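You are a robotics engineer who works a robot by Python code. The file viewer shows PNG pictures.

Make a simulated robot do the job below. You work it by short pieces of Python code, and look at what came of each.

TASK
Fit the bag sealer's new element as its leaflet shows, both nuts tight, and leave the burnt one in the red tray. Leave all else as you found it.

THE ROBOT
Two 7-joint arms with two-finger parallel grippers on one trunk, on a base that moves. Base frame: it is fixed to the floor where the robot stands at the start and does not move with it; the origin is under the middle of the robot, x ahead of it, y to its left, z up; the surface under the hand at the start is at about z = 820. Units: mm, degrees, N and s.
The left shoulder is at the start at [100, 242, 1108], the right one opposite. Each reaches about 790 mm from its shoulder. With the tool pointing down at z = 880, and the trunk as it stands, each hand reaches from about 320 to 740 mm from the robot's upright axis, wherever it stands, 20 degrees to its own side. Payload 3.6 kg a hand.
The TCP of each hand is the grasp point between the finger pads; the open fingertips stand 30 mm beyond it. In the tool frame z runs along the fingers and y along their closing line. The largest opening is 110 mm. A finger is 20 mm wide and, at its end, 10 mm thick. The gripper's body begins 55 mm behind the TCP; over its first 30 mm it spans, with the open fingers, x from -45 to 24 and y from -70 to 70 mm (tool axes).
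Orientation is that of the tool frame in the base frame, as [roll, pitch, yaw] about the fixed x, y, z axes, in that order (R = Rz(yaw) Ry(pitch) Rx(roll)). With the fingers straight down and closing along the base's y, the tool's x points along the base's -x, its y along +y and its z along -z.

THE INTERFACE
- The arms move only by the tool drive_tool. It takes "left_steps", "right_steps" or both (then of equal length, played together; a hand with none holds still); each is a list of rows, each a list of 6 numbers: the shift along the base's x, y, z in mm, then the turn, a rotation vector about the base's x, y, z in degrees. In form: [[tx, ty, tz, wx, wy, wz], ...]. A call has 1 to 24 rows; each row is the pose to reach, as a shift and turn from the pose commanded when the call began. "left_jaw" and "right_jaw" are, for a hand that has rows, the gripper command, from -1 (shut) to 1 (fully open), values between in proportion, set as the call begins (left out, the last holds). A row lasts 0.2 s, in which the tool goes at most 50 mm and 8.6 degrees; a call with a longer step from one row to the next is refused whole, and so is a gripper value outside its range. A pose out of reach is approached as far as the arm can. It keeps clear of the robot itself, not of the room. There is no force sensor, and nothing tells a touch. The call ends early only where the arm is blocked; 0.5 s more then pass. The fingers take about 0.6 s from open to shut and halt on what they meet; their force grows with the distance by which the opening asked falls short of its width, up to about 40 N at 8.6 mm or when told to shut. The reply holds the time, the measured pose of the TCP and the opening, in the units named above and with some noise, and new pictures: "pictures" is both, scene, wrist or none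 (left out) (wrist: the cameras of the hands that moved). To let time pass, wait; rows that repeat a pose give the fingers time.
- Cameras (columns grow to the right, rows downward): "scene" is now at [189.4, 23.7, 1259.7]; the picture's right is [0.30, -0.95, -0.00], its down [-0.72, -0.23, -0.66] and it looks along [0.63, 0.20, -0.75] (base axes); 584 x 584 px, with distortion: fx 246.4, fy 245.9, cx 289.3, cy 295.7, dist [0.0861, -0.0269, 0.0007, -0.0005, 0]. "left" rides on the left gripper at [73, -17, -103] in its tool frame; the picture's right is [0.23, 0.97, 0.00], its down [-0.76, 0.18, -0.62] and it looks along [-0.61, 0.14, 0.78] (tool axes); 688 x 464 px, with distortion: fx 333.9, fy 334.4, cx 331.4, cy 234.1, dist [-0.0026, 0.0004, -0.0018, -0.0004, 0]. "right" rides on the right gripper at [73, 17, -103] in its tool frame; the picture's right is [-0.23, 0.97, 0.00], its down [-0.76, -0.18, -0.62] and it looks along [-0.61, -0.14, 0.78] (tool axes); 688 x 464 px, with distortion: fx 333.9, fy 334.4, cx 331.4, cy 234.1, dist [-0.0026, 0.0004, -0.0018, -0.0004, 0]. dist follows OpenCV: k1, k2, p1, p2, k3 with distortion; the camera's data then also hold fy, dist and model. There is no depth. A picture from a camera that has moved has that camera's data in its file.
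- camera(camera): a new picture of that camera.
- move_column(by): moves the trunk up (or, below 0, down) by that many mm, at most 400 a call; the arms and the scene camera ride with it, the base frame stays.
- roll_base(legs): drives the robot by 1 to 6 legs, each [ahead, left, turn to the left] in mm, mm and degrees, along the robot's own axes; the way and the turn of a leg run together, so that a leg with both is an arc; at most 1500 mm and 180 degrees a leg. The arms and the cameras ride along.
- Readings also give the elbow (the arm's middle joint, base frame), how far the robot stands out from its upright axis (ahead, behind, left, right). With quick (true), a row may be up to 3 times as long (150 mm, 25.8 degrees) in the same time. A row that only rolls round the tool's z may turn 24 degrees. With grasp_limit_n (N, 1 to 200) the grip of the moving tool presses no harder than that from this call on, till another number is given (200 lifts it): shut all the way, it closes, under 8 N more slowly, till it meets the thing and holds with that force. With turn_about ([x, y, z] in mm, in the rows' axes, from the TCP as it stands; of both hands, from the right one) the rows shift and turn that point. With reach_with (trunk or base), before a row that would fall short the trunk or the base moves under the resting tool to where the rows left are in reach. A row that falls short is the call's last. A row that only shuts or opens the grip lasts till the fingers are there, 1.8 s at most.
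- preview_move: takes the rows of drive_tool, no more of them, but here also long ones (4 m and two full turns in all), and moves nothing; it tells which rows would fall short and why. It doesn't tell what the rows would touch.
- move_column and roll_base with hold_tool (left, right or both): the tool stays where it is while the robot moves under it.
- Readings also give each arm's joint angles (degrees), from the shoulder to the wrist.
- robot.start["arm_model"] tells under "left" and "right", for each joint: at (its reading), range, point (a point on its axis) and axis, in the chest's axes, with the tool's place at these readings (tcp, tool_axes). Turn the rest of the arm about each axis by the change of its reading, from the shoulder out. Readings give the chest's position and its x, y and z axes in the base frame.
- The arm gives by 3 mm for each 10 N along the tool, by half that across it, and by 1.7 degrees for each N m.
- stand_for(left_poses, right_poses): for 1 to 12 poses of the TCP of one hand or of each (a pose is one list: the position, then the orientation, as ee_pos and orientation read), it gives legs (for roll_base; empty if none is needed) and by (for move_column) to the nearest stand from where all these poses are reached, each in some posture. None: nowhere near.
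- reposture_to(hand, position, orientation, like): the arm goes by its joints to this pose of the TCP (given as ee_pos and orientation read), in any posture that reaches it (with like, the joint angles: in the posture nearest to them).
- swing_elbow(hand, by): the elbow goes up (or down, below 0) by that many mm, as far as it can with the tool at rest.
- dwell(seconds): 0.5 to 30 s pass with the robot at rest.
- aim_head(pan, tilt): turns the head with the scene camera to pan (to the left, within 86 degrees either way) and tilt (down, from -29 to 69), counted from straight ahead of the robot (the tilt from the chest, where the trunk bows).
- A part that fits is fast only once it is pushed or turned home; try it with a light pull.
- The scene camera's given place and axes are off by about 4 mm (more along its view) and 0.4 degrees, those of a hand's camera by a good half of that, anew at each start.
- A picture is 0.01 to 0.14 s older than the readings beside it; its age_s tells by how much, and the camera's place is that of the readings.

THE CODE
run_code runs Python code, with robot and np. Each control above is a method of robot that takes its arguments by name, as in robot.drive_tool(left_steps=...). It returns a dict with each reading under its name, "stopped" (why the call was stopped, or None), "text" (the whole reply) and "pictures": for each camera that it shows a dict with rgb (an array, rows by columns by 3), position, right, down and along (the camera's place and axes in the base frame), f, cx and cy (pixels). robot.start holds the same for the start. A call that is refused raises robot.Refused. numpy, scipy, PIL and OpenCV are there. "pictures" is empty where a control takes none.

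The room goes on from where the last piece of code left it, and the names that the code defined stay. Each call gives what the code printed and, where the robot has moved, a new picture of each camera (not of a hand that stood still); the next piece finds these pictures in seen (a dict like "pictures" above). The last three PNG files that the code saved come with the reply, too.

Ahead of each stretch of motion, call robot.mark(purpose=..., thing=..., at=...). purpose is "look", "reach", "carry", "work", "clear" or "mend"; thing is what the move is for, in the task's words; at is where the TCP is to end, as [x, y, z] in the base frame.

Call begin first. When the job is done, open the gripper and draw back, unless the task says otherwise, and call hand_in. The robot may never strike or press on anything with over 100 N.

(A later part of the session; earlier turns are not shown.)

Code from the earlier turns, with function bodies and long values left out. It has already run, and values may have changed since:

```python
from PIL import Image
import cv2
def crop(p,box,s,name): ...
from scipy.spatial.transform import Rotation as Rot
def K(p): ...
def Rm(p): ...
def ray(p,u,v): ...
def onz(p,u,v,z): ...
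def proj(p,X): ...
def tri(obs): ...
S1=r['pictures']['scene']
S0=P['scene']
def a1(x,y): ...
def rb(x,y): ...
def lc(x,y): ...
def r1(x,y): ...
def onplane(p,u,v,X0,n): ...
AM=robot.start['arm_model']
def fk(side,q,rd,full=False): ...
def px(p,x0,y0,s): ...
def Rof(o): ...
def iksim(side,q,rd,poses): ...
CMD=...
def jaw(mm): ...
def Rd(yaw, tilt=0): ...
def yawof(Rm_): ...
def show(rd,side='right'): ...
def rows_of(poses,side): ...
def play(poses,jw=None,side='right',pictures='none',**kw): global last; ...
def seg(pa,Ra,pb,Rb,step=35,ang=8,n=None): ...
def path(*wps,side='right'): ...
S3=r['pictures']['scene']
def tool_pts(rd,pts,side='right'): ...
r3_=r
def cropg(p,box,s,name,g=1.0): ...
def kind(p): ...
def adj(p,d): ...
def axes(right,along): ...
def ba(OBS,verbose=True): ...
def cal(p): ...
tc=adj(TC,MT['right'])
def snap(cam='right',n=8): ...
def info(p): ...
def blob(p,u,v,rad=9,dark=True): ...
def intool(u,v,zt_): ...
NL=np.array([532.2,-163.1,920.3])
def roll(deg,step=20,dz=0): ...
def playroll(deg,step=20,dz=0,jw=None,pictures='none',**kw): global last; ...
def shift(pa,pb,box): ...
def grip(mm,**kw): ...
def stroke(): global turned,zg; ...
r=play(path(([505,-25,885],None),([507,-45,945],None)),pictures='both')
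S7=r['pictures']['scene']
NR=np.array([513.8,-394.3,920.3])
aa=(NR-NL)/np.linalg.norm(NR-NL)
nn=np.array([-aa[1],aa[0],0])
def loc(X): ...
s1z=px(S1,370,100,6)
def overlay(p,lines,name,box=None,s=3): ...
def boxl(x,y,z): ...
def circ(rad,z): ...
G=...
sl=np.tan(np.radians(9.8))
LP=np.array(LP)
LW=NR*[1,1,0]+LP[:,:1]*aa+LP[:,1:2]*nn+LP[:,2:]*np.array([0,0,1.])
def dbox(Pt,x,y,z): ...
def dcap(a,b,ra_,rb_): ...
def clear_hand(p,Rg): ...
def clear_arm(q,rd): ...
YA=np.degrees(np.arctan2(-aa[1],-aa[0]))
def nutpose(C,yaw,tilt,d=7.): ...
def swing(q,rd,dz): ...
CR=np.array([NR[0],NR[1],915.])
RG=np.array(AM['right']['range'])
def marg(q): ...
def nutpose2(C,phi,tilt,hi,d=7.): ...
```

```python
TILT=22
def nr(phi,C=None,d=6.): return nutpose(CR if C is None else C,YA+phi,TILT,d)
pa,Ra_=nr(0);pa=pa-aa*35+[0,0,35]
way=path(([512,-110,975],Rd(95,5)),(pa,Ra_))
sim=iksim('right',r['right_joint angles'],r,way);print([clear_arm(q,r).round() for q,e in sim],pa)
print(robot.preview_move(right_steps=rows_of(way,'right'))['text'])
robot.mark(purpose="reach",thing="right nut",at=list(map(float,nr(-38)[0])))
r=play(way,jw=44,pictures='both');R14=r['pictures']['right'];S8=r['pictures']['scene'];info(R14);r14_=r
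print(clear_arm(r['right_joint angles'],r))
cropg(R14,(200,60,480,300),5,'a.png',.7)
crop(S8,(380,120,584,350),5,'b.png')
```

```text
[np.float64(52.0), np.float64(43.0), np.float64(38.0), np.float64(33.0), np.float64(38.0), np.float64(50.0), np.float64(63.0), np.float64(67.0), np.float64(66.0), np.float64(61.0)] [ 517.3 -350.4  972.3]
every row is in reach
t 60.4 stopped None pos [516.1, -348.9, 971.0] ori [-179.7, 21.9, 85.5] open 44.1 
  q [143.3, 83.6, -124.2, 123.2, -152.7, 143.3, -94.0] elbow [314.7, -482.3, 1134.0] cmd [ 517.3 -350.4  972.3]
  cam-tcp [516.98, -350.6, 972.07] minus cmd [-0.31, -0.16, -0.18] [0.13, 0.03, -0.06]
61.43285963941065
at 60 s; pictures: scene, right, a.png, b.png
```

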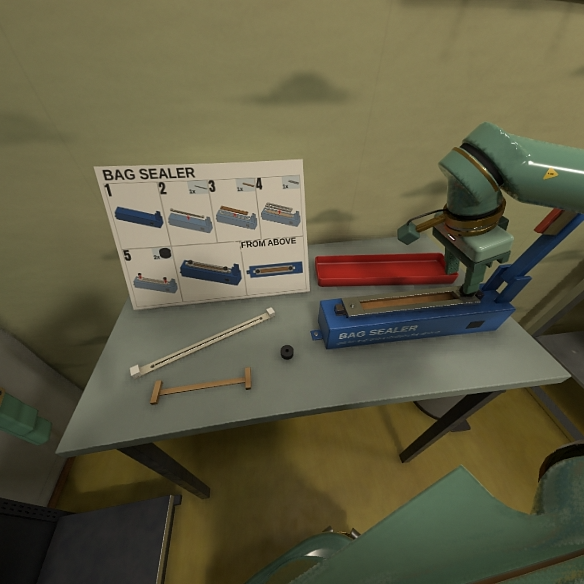

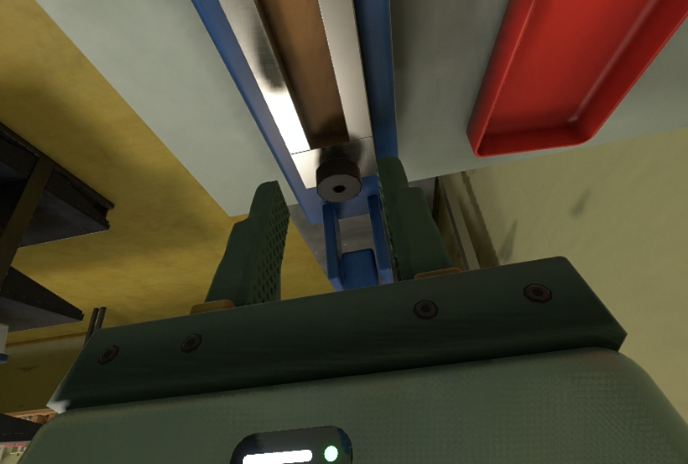

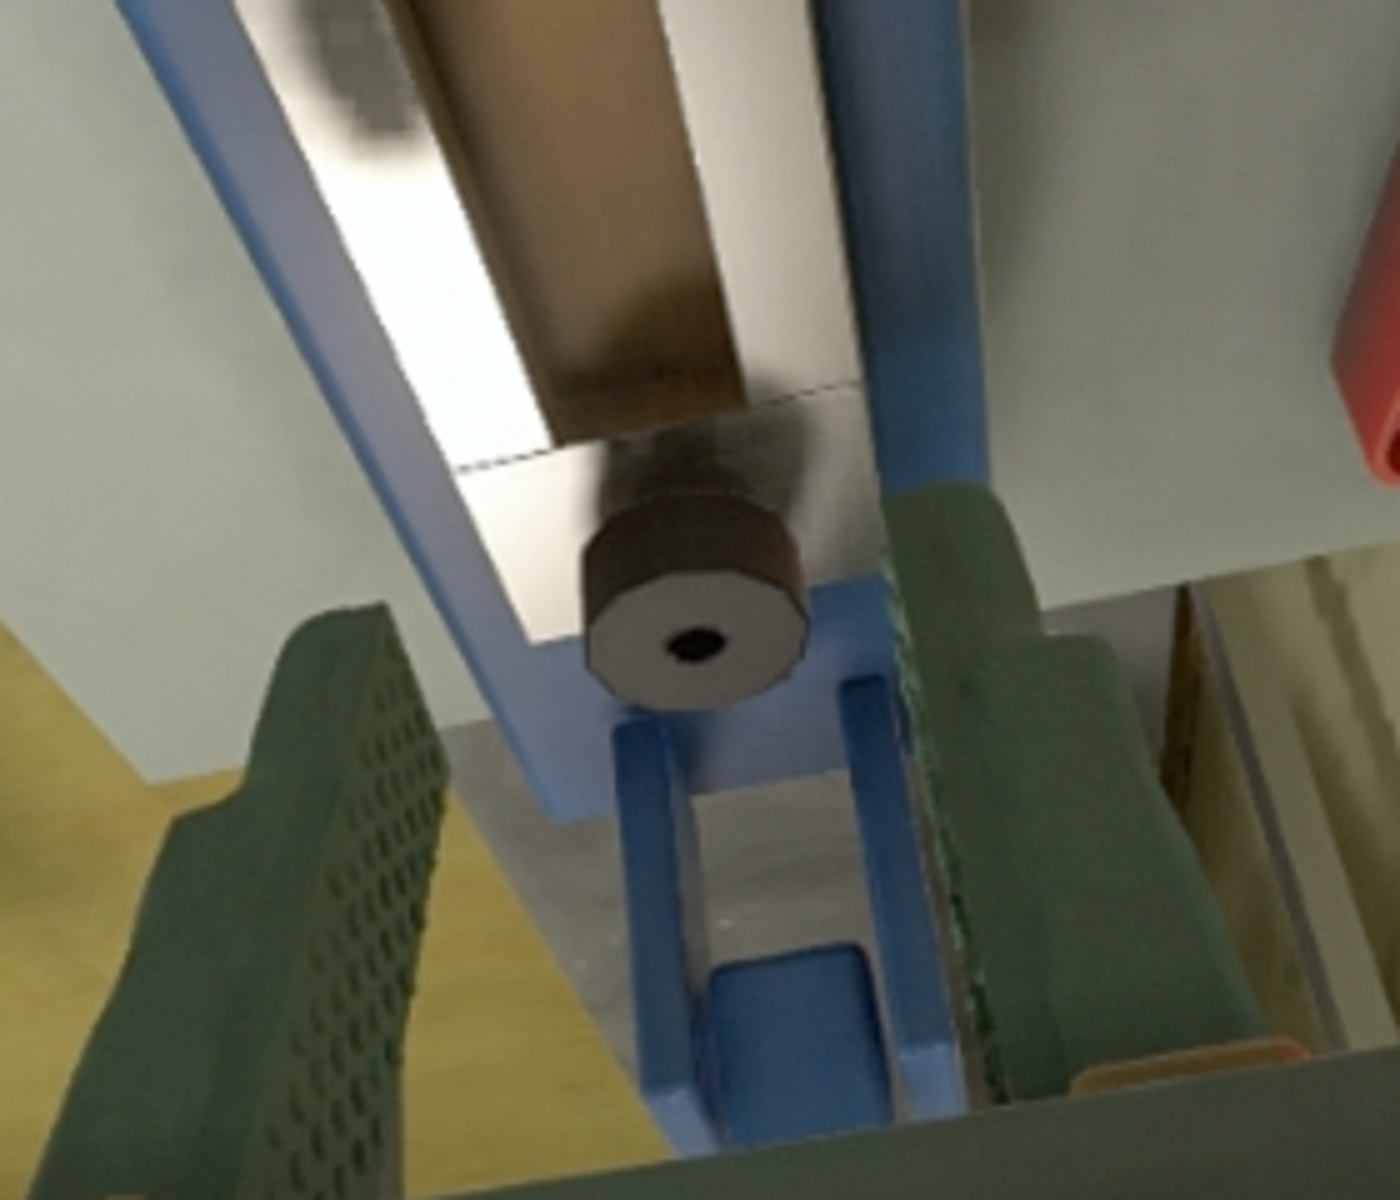

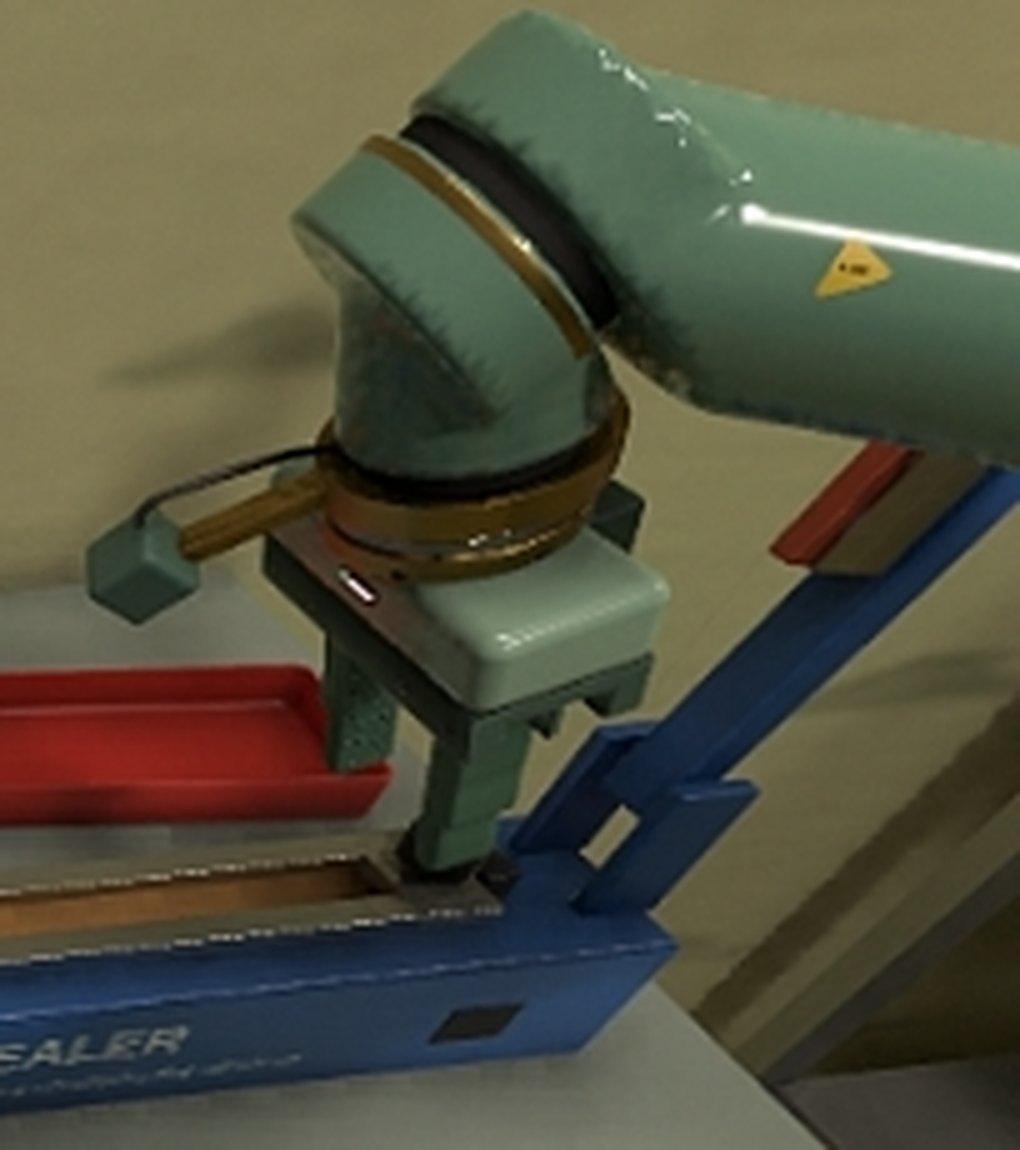

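```python
r14=px(R14,200,60,5);c14=cal(R14)
o=r14(697,645);u,v=blob(R14,o[1],o[2],9);print(u,v,onz(c14,u,v,920.3))
for n,q in dict(seamF=(455,472),seamB=(862,382),winF=(555,447),winB=(746,405),FR=(533,644)).items():
    X=onz(c14,*r14(*q)[1:],903.3);print(n,X,loc(X))
for n,q in dict(c1=(614,728),c2=(885,678)).items(): print(n,loc(onz(c14,*r14(*q)[1:],888)))
for n,q in dict(c1=(643,1090),c2=(950,1042)).items(): print(n,loc(onz(c14,*r14(*q)[1:],950)))
Cn=onz(c14,u,v,920.3)
def poly(C,ph,z,rad=13.2):
    t=np.radians(ph+np.arange(13)*30);return np.c_[C[0]+rad*np.cos(t),C[1]+rad*np.sin(t),z+0*t]
overlay(R14,[(poly(Cn,YA,920.3),(255,0,0))],'a.png',(305,150,375,210),14)
cropg(R14,(305,150,375,210),14,'b.png',.6)
```

```text
338.7335009779268 188.53327745180218 [ 513.4 -393.5  920.3]
seamF [ 492.  -373.6  903.3] [-18.9 -23.4 903.3]
seamB [ 538.7 -377.5  903.3] [-18.8  23.5 903.3]
winF [ 503.9 -374.1  903.3] [-19.3 -11.4 903.3]
winB [ 525.8 -376.   903.3] [-19.2  10.5 903.3]
FR [ 489.1 -406.5  903.3] [ 14.1 -23.7 903.3]
c1 [ 57.6 -22.3 888. ]
c2 [ 58.5  20.7 888. ]
c1 [ 56.3 -22.3 950. ]
c2 [ 57.2  20.3 950. ]
at 60 s; pictures: a.png, b.png
```

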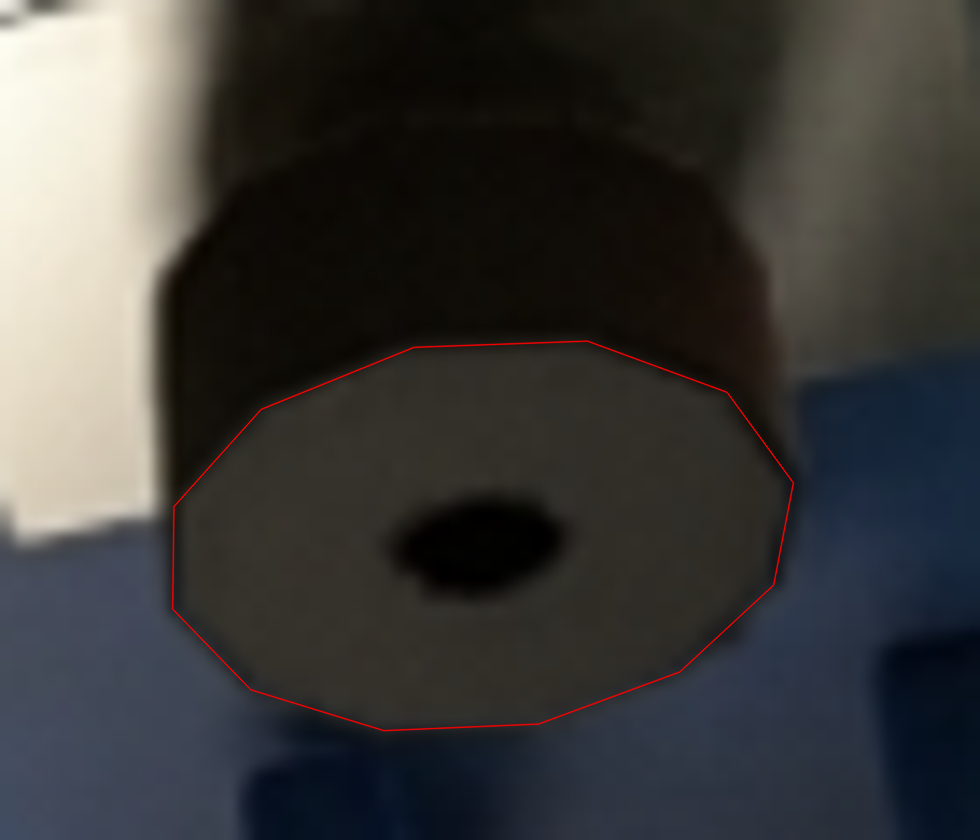

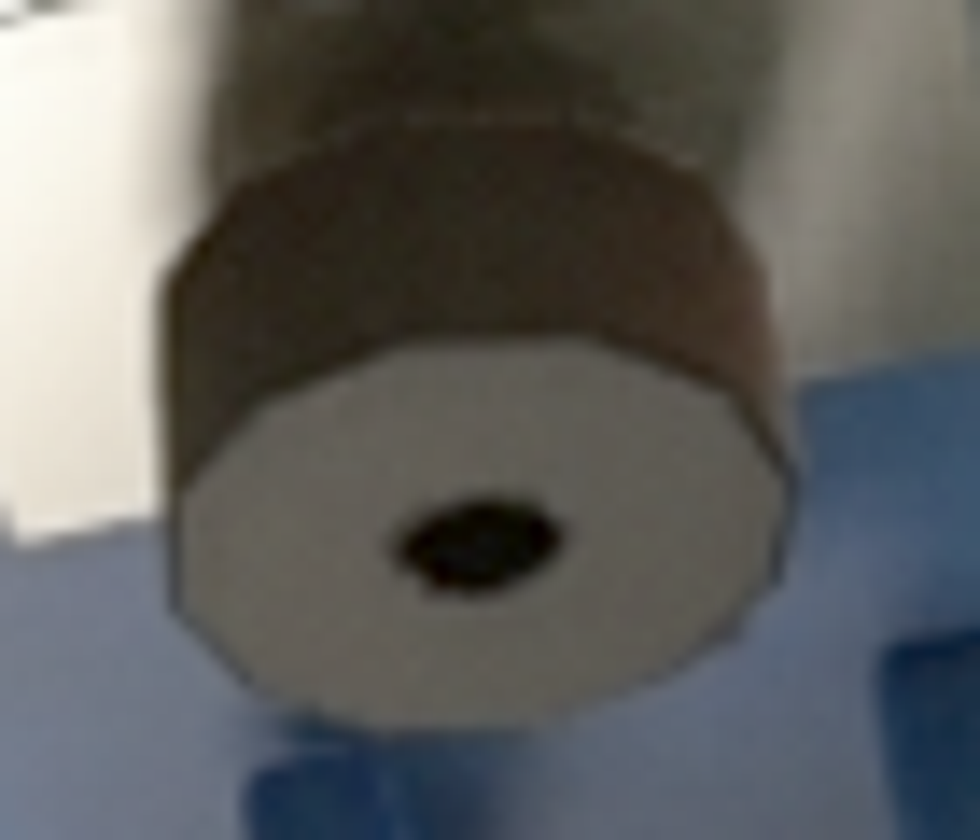

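```python
CR=np.array([513.6,-393.7,915.])
pa,Ra_=nr(-15)
r=play(path((pa+[0,0,14],Ra_,20),(pa,Ra_,8)),jw=40,pictures='both');R15=r['pictures']['right'];info(R15)
def nutcheck(p,ztop,C=None,dark=True):
    # nut top in the tool frame, against where the command expects it
    C=CR if C is None else C
    pc,Rc2=CMD['right'];X=Rc2.T@(np.array([C[0],C[1],ztop])-pc);u,v=blob(p,*proj(tc,X)[0],11,dark)
    d=Rc2@ray(tc,u,v);o=pc+Rc2@tc['position'];Y=o+d*(ztop-o[2])/d[2]
    print('  nut px',round(u,2),round(v,2),'seen at (cmd frame)',Y.round(2).tolist(),'off',(Y-[C[0],C[1],ztop]).round(2).tolist());return Y
nutcheck(R15,920.3);print(clear_arm(r['right_joint angles'],r))
cropg(R15,(230,110,450,290),5,'a.png',.7)
crop(r['pictures']['scene'],(380,120,584,350),5,'b.png')
```

```text
t 61.8 stopped None pos [514.4, -385.7, 936.6] ori [-179.9, 22.0, 70.4] open 40.4 
  q [138.2, 86.9, -125.0, 117.1, -152.6, 139.4, -83.7] elbow [306.2, -489.5, 1119.2] cmd [ 516.6 -385.2  937.3]
  cam-tcp [516.34, -386.25, 937.34] minus cmd [-0.27, -1.02, 0.08] [0.01, -0.05, -0.07]
  nut px 328.71 204.9 seen at (cmd frame) [512.59, -392.84, 920.3] off [-1.01, 0.86, 0.0]
37.07576920885313
at 62 s; pictures: scene, right, a.png, b.png
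```

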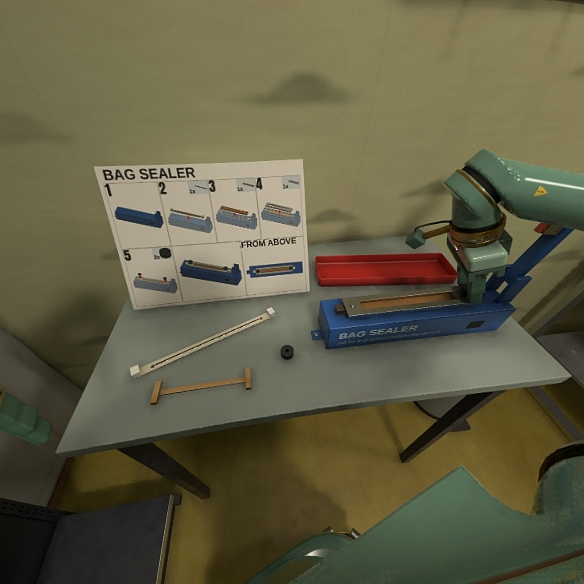

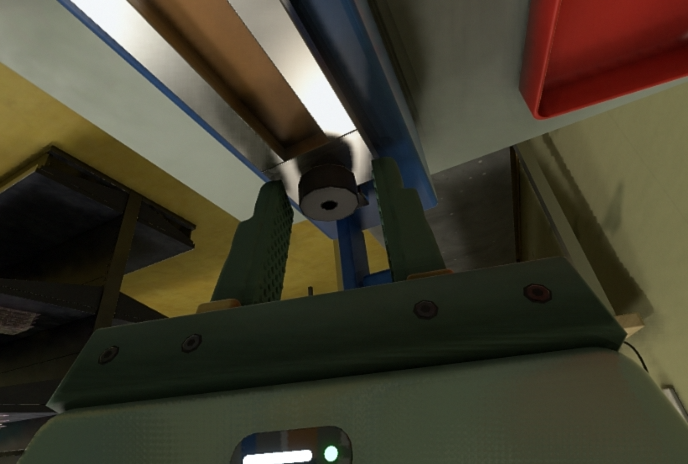

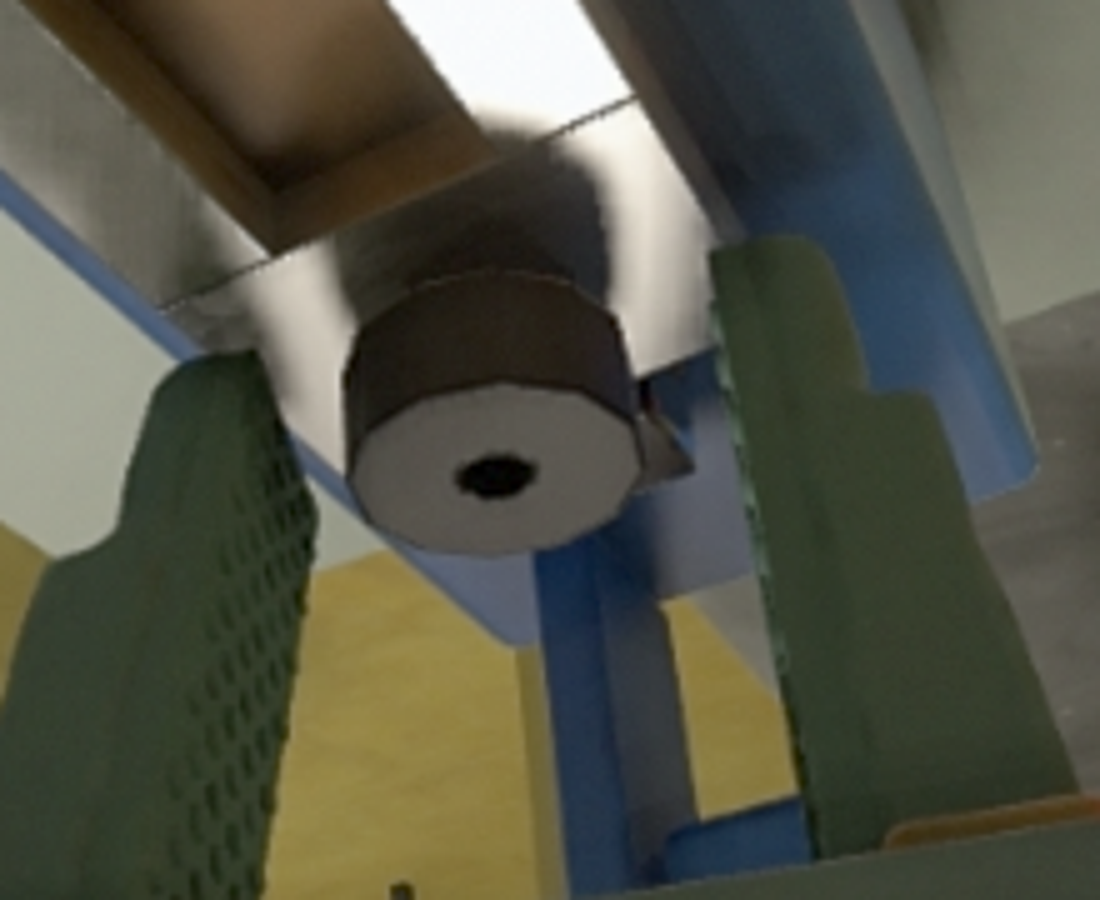

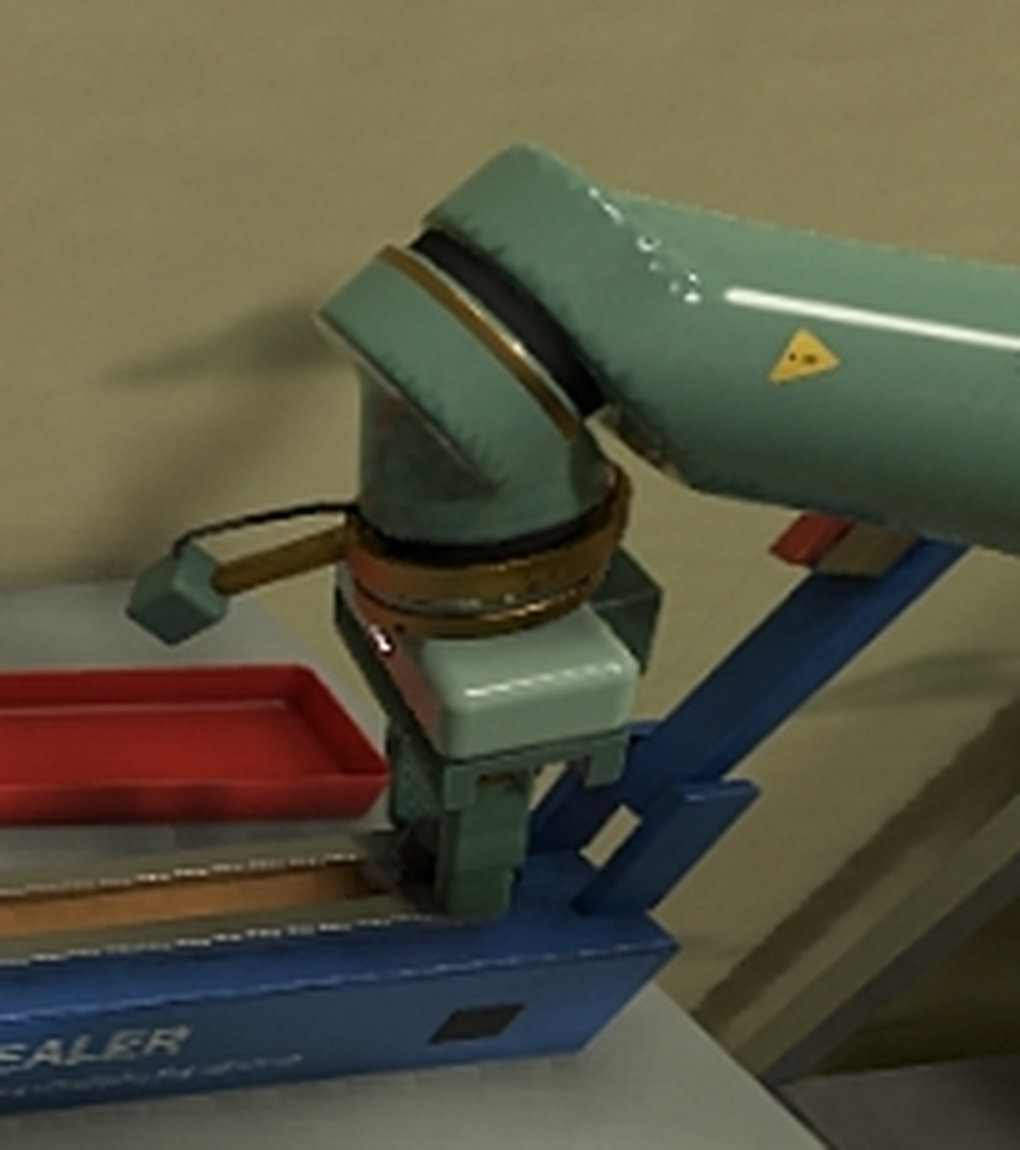

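```python
CR=np.array([513.3,-393.4,915.])
def arc(f0,f1,z0,z1=None,step=8.5):
    z1=z0 if z1 is None else z1;n=int(np.ceil(abs(f1-f0)/step))
    return [nr(f0+(f1-f0)*s,[CR[0],CR[1],z0+(z1-z0)*s]) for s in np.arange(1,n+1)/n]
print(robot.preview_move(right_steps=rows_of(arc(-15,80,915),'right'))['text'])
robot.mark(purpose="work",thing="right nut",at=list(map(float,nr(80)[0])))
grip(0)
r=play(arc(-15,80,915),pictures='both');R16=r['pictures']['right'];info(R16);nutcheck(R16,920.5);print(clear_arm(r['right_joint angles'],r))
cropg(R16,(230,110,450,290),5,'a.png',.7)
crop(r['pictures']['scene'],(380,120,584,350),5,'b.png')
```

```text
every row is in reach
t 62.3 stopped None pos [514.0, -385.3, 936.9] ori [-179.7, 22.0, 70.4] open 25.0 
  q [138.2, 86.8, -125.0, 117.0, -152.5, 139.5, -83.8] elbow [306.2, -489.5, 1119.2] cmd [ 516.6 -385.2  937.3]
t 65.1 stopped None pos [505.1, -390.9, 938.2] ori [-180.0, 22.3, 165.9] open 25.0 
  q [120.0, 111.5, -101.5, 132.3, -138.4, 99.1, -162.8] elbow [178.3, -507.0, 1076.4] cmd [ 504.6 -391.1  937.3]
  cam-tcp [505.58, -391.62, 936.66] minus cmd [0.98, -0.48, -0.59] [-0.02, -0.13, 0.33]
  nut px 330.25 204.63 seen at (cmd frame) [512.47, -393.7, 920.5] off [-0.83, -0.3, 0.0]
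48.04468855785733
at 65 s; pictures: scene, right, a.png, b.png
```

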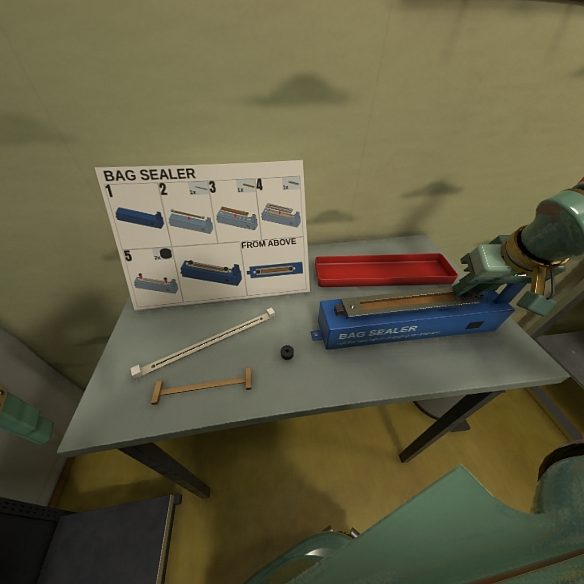

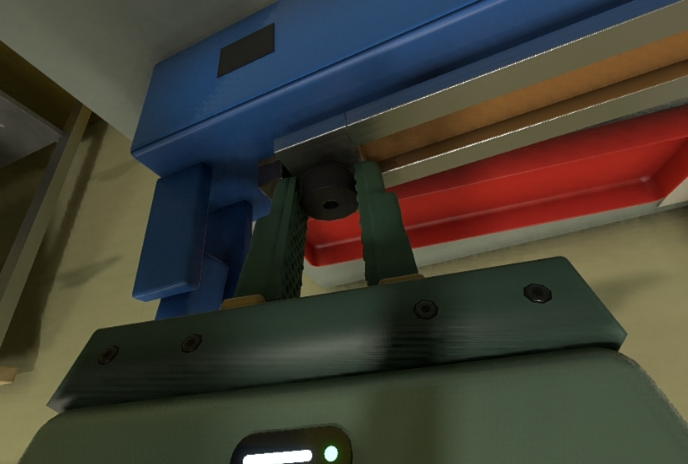

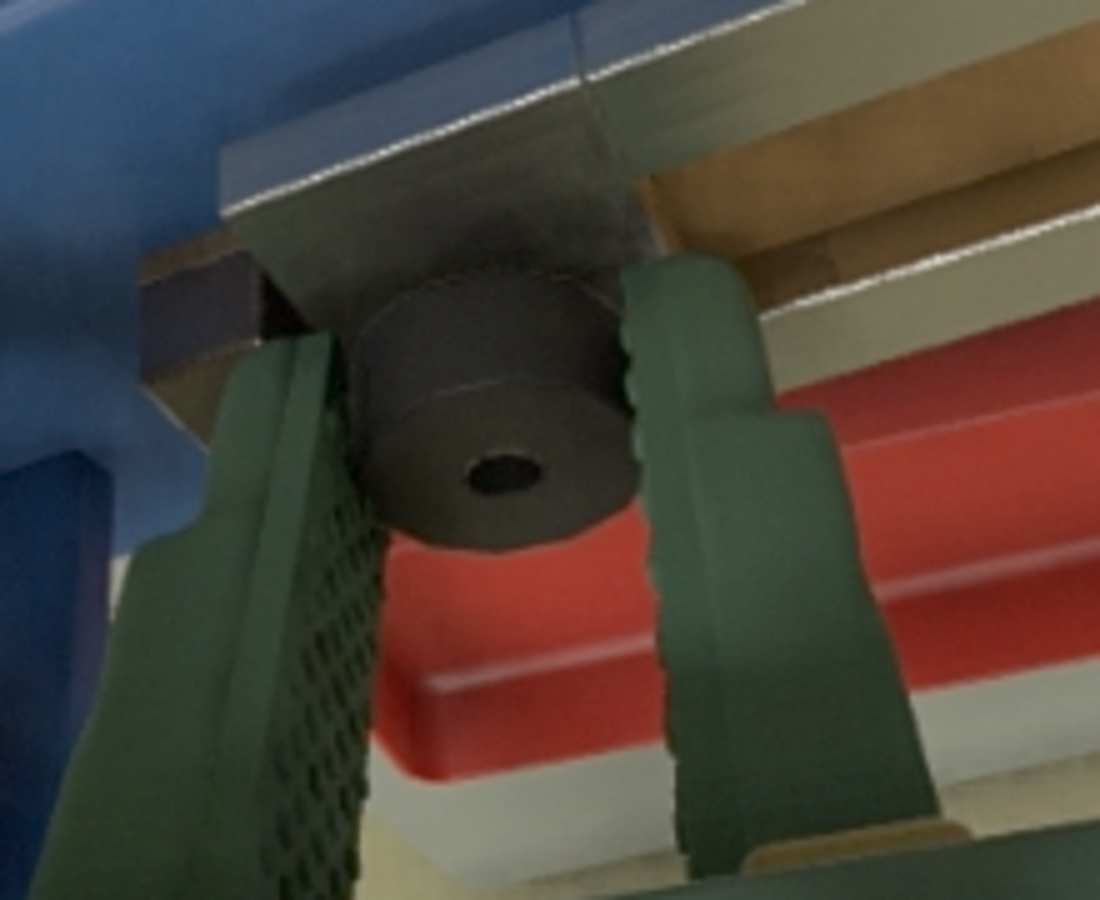

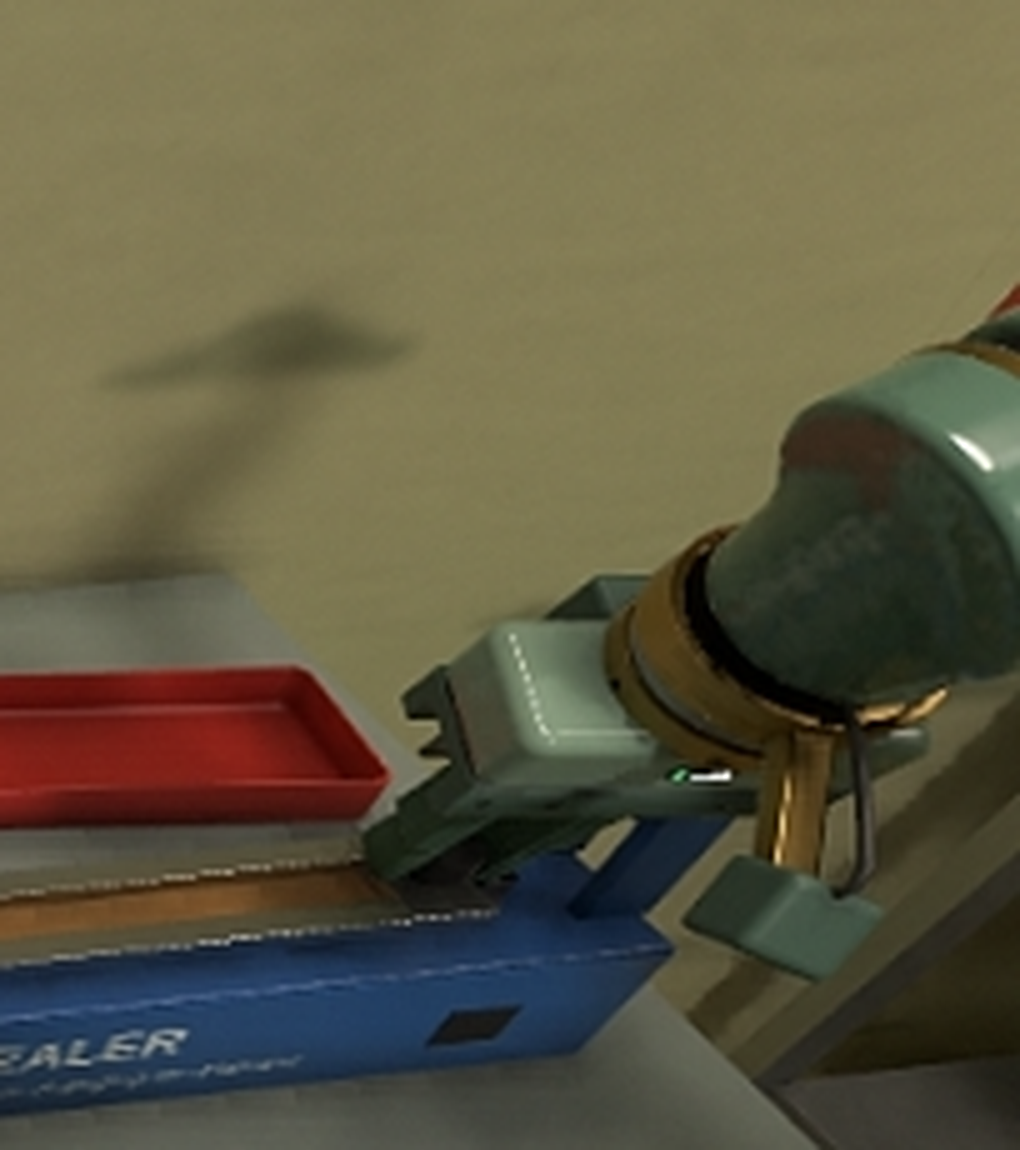

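```python
turnedR=95
zc=lambda t:915+t/360
grip(37)
r=play(arc(80,-40,zc(turnedR)),pictures='both');R17=r['pictures']['right'];info(R17);nutcheck(R17,920.6);print(clear_arm(r['right_joint angles'],r))
crop(r['pictures']['scene'],(380,120,584,350),5,'b.png')
```

```text
t 65.8 stopped None pos [503.2, -390.9, 937.9] ori [-179.9, 22.2, 165.4] open 37.0 
  q [120.0, 111.7, -101.4, 132.5, -138.6, 99.4, -162.5] elbow [177.5, -507.2, 1078.1] cmd [ 504.6 -391.1  937.3]
t 69.3 stopped None pos [517.8, -386.8, 938.1] ori [179.9, 21.9, 45.4] open 37.0 
  q [104.6, 84.6, -90.9, 108.8, -152.9, 147.4, -69.3] elbow [319.2, -482.3, 1107.6] cmd [ 519.6 -387.   937.5]
  cam-tcp [519.41, -387.49, 937.65] minus cmd [-0.2, -0.5, 0.14] [-0.05, -0.14, -0.12]
  nut px 329.4 206.06 seen at (cmd frame) [512.17, -392.93, 920.6] off [-1.13, 0.47, 0.0]
17.085171692655948
at 69 s; pictures: scene, right, b.png
```

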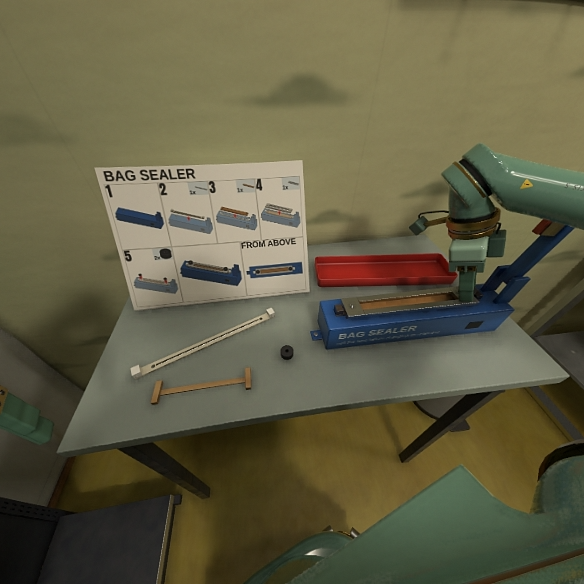

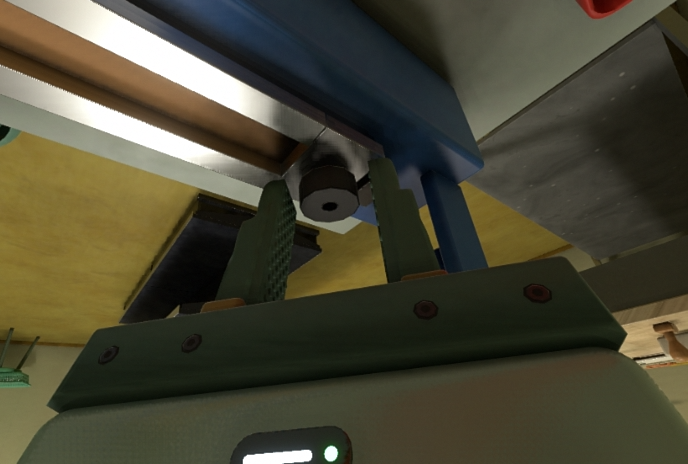

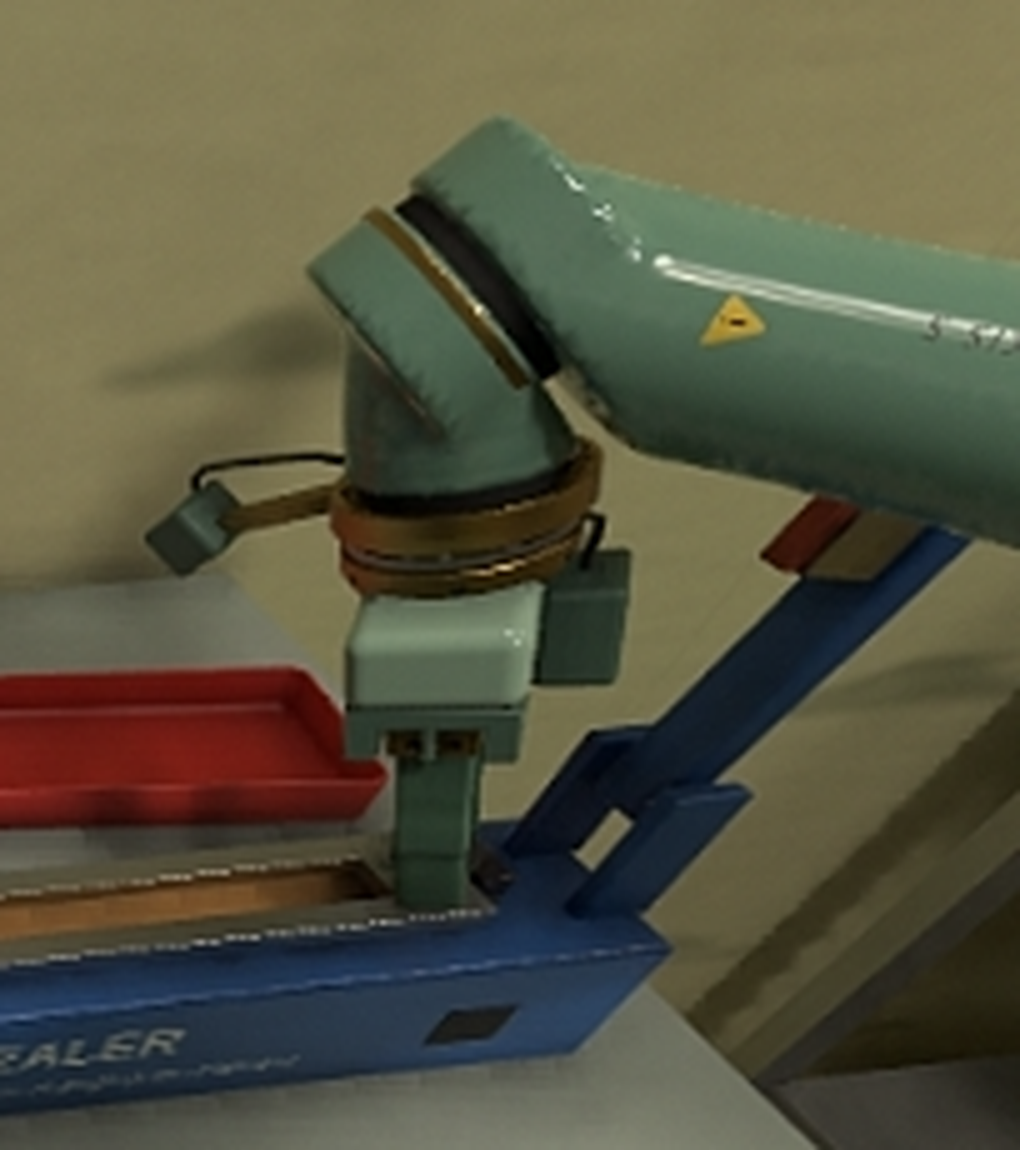

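```python
import io,contextlib
def quiet(f,*a,**k):
    with contextlib.redirect_stdout(io.StringIO()): return f(*a,**k)
CR=np.array([513.0,-393.3,915.])
for i in range(10):
    r=quiet(grip,0);o1=r['right_opening']
    r=quiet(play,arc(-40,80,zc(turnedR),zc(turnedR+120)));turnedR+=120
    print(turnedR,o1,r['right_opening'],r['stopped'],np.array(r['right_ee_pos'])-CMD['right'][0],r['right_joint angles'],round(clear_arm(r['right_joint angles'],r)))
    if r['stopped'] or abs(r['right_opening']-25)>1.5:break
    quiet(grip,37)
    r=quiet(play,arc(80,-40,zc(turnedR)),pictures='wrist');cl=clear_arm(r['right_joint angles'],r)
    nutcheck(r['pictures']['right'],920.3+turnedR/360)
    print('    back',r['stopped'],r['right_joint angles'],round(cl))
    if r['stopped'] or cl<13:break
```

```text
215 24.8 24.8 None [-0.1  0.8  0.8] [105.3, 111.1, -89.8, 132.3, -133.1, 92.5, -158.5] 47
  nut px 329.07 206.1 seen at (cmd frame) [511.74, -392.74, 920.9] off [-1.26, 0.56, 0.0]
    back None [98.4, 84.5, -84.9, 108.7, -154.0, 147.9, -69.7] 17
335 25.2 25.2 None [ 0.9  0.8 -1. ] [105.6, 111.1, -90.1, 132.4, -133.5, 92.6, -158.4] 48
  nut px 330.26 204.85 seen at (cmd frame) [512.79, -392.69, 921.23] off [-0.21, 0.61, 0.0]
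    back None [99.0, 84.4, -85.3, 108.8, -154.7, 148.9, -70.5] 16
455 25.0 24.9 None [0.7 0.3 1.6] [108.9, 110.9, -93.6, 132.1, -134.7, 93.4, -159.0] 46
  nut px 329.23 202.91 seen at (cmd frame) [513.82, -391.48, 921.56] off [0.82, 1.82, 0.0]
    back None [100.4, 84.7, -86.4, 108.9, -154.1, 148.5, -70.5] 17
575 25.3 25.2 None [ 0.9 -0.5  0.8] [106.9, 110.7, -91.7, 132.3, -134.5, 93.1, -158.1] 48
  nut px 329.92 204.29 seen at (cmd frame) [513.08, -392.32, 921.9] off [0.08, 0.98, 0.0]
    back None [97.8, 84.4, -83.9, 108.6, -154.5, 148.8, -70.7] 17
695 25.2 25.2 None [0.2 0.5 0.3] [100.0, 110.7, -87.3, 132.2, -132.6, 89.4, -155.9] 48
  nut px 330.94 205.51 seen at (cmd frame) [512.49, -393.24, 922.23] off [-0.51, 0.06, 0.0]
    back None [92.5, 84.2, -78.7, 108.5, -155.6, 149.5, -71.1] 18
815 25.1 25.0 None [0.3 0.7 0.7] [98.5, 110.7, -85.7, 132.2, -132.0, 88.9, -155.6] 48
  nut px 329.46 204.45 seen at (cmd frame) [512.88, -392.21, 922.56] off [-0.12, 1.09, 0.0]
    back None [93.9, 84.2, -79.9, 108.4, -155.6, 149.7, -71.1] 17
935 25.2 25.2 None [1.2 0.5 0.3] [98.9, 111.0, -85.8, 132.1, -131.4, 88.8, -156.0] 47
  nut px 329.66 206.0 seen at (cmd frame) [511.92, -392.94, 922.9] off [-1.08, 0.36, 0.0]
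    back None [91.1, 84.4, -76.5, 108.7, -156.4, 150.5, -71.9] 17
1055 25.2 25.2 None [ 0.4  0.9 -0.3] [99.5, 110.5, -86.9, 132.2, -132.5, 89.4, -155.6] 49
  nut px 329.27 207.9 seen at (cmd frame) [510.6, -393.58, 923.23] off [-2.4, -0.28, 0.0]
    back None [92.5, 83.9, -78.8, 108.0, -155.8, 149.8, -71.4] 16
1175 25.7 25.7 None [-0.4  0.9 -1.1] [97.9, 110.9, -85.0, 132.1, -131.1, 88.7, -155.5] 46
  nut px 331.2 205.81 seen at (cmd frame) [512.35, -393.47, 923.56] off [-0.65, -0.17, 0.0]
    back None [93.3, 84.2, -79.4, 108.4, -155.5, 149.7, -71.2] 17
1295 25.2 25.1 None [ 0.8 -0.6  0.1] [99.3, 110.6, -86.8, 132.1, -132.4, 89.2, -155.7] 48
  nut px 327.93 205.37 seen at (cmd frame) [511.99, -391.98, 923.9] off [-1.01, 1.32, 0.0]
    back None [89.9, 84.1, -75.7, 108.1, -156.6, 150.5, -72.2] 18
at 150 s; pictures: scene, right
```

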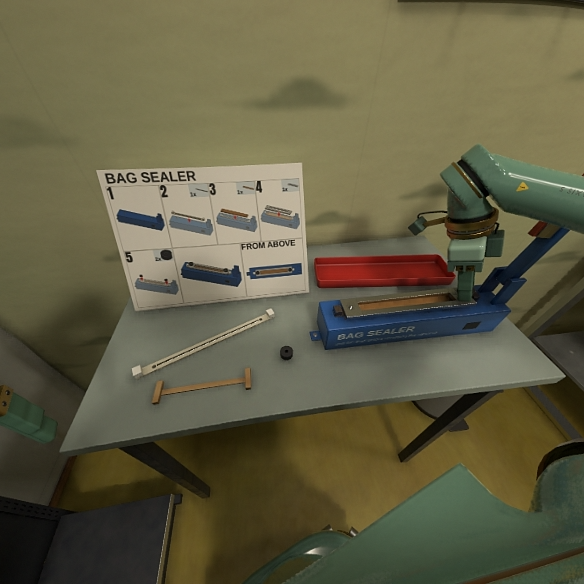

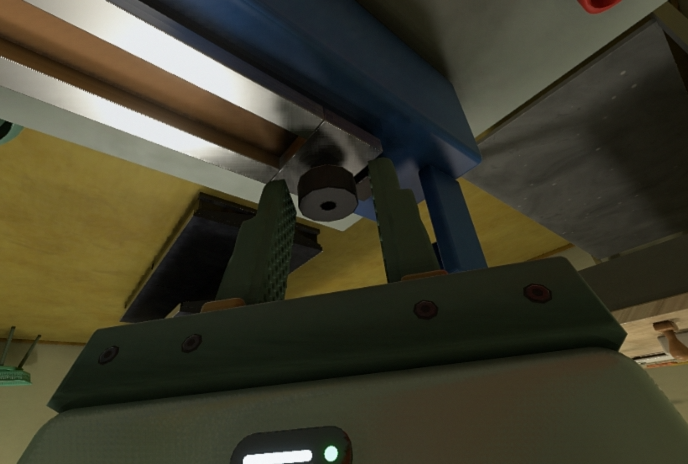

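```python
print(r['text'])
for i in range(3):
    r=grip(0);z0=r['right_ee_pos'][2]
    r=play(arc(-40,80,zc(turnedR)+1,zc(turnedR)+4.8),pictures='wrist');turnedR+=120
    dz=r['right_ee_pos'][2]-z0;print(turnedR,dz);nutcheck(r['pictures']['right'],920.3+turnedR/360)
    if dz>2.8 or r['stopped']:break
    grip(37);r=play(arc(80,-40,zc(turnedR)))
cropg(r['pictures']['right'],(230,110,450,290),5,'a.png',.7)
```

```text
t: 149.9
left_ee_pos: [371.1, 320.8, 997.5]
left_orientation: [180.0, 0.1, -167.9]
left_opening: 110.0
left_joint angles: [109.1, 58.8, -81.0, 133.5, 144.5, -121.5, 117.7]
left_elbow: [217.5, 560.9, 1140.8]
right_ee_pos: [518.8, -387.7, 940.3]
right_orientation: [-179.8, 21.9, 45.1]
right_opening: 36.9
right_joint angles: [89.9, 84.1, -75.7, 108.1, -156.6, 150.5, -72.2]
right_elbow: [317.7, -480.9, 1109.0]
right joints allow a turn about the tool's z of: [250.0, -100.0]
trunk travel left (down, up): [-228.0, 535.0]
robot x, y, heading: [48.7, 23.3, 12.0]
stands out: [501.0, 319.0, 558.0, 612.0]
chest position: [124.9, 38.3, 1117.0]
chest axes: [[0.9542, 0.206, -0.2168], [-0.211, 0.9775, 0.0001], [0.2119, 0.0456, 0.9762]]
head pan, tilt: [-25.0, 45.0]
t 150.5 stopped None pos [517.4, -386.9, 941.3] ori [-179.7, 22.0, 45.3] open 25.2 
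  q [89.9, 84.1, -75.8, 108.2, -156.6, 150.7, -72.4] elbow [317.7, -480.9, 1109.0] cmd [ 519.3 -386.9  940.8]
t 153.9 stopped None pos [504.1, -391.3, 941.0] ori [179.6, 21.9, 165.3] open 25.1 
  q [99.4, 110.6, -85.9, 132.0, -131.5, 89.9, -156.2] elbow [179.7, -507.1, 1117.6] cmd [ 504.3 -391.   945.6]
1415 -0.2999999999999545
  nut px 330.14 204.1 seen at (cmd frame) [517.91, -396.15, 924.23] off [4.91, -2.85, 0.0]
t 154.6 stopped None pos [502.9, -390.3, 945.1] ori [179.6, 22.5, 165.4] open 37.3 
  q [99.6, 111.2, -85.5, 132.3, -131.4, 89.9, -156.5] elbow [175.4, -508.3, 1118.1] cmd [ 504.3 -391.   945.6]
t 158.1 stopped None pos [518.5, -387.0, 942.0] ori [179.9, 22.0, 45.2] open 37.3 
  q [91.9, 84.2, -77.2, 108.7, -157.3, 151.6, -72.8] elbow [317.8, -482.8, 1107.4] cmd [ 519.3 -386.9  941.2]
t 158.7 stopped None pos [518.7, -387.2, 941.6] ori [179.9, 22.1, 45.3] open 25.1 
  q [91.9, 84.2, -77.2, 108.7, -157.3, 151.5, -72.8] elbow [317.8, -482.8, 1107.4] cmd [ 519.3 -386.9  941.2]
t 162.2 stopped None pos [502.4, -391.8, 946.4] ori [-180.0, 22.4, 165.5] open 25.1 
  q [99.9, 111.0, -85.7, 132.3, -131.7, 90.4, -156.8] elbow [176.4, -508.3, 1117.4] cmd [ 504.3 -391.   946. ]
1535 4.7999999999999545
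  nut px 330.17 204.19 seen at (cmd frame) [517.98, -396.17, 924.56] off [4.98, -2.87, 0.0]
at 162 s; pictures: scene, right, a.png
```

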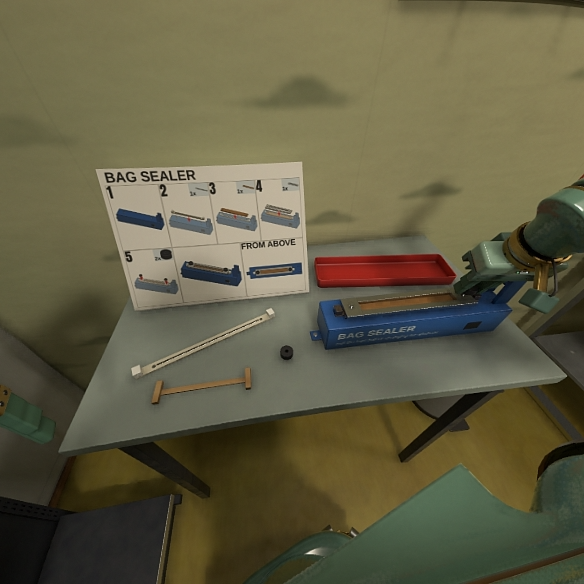

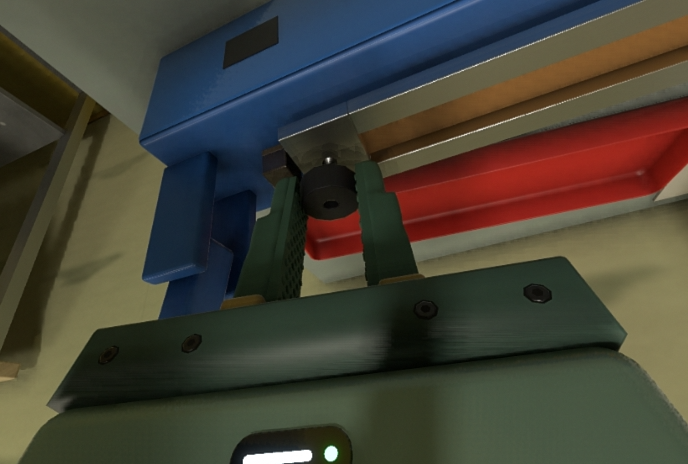

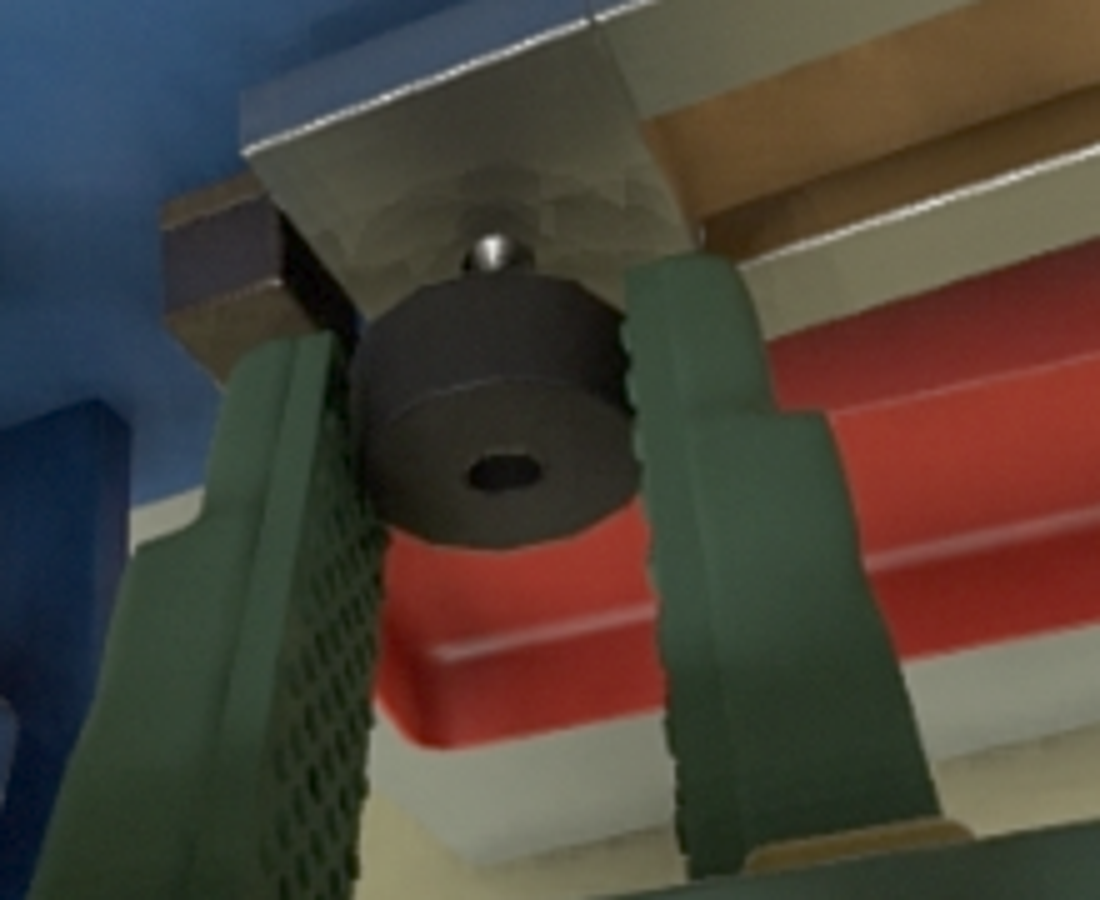

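```python
R18=r['pictures']['right']
NUT2=np.array([450,-75.])
pl=lambda z:nr(75,[NUT2[0],NUT2[1],z])
p,Rr=CMD['right']
way=path((p+[0,0,10],None,10),(p+[-12,45,22],None,25),([462,-230,955],pl(0)[1]),(pl(900)[0]+[0,-25,0],None),(pl(860)[0],None,25),(pl(838)[0],None,12),(pl(830.5)[0],None,5))
sim=iksim('right',r['right_joint angles'],r,way);print([int(clear_arm(q,r)) for q,e in sim],[int(clear_hand(*w)) for w in way[:5]],sim[-1])
print(robot.preview_move(right_steps=rows_of(way,'right'))['text'],len(way))
```

```text
[48, 70, 93, 122, 134, 132, 116, 73, 36, 21, 41, 51, 62, 61, 59, 59, 59] [13, 24, 41, 71, 101] (array([  88.1,   40.4,  -97.2,  143.1, -174. ,  131.9,  -94.8]), array([ 474.9, -319.2, 1043.7]))
right hand would fall short: row 5, 6, 7, 8, 9, 10, 11, 12, 13, 14, 15, 16, 17 (row 5: joint 4 at its end (1 is at the shoulder); short by 28.0 mm and 1.0 degrees; another posture of the arm reaches the last pose; with reach_with the robot looks for a place from which the rows are in reach) 17
at 162 s; pictures: scene
```

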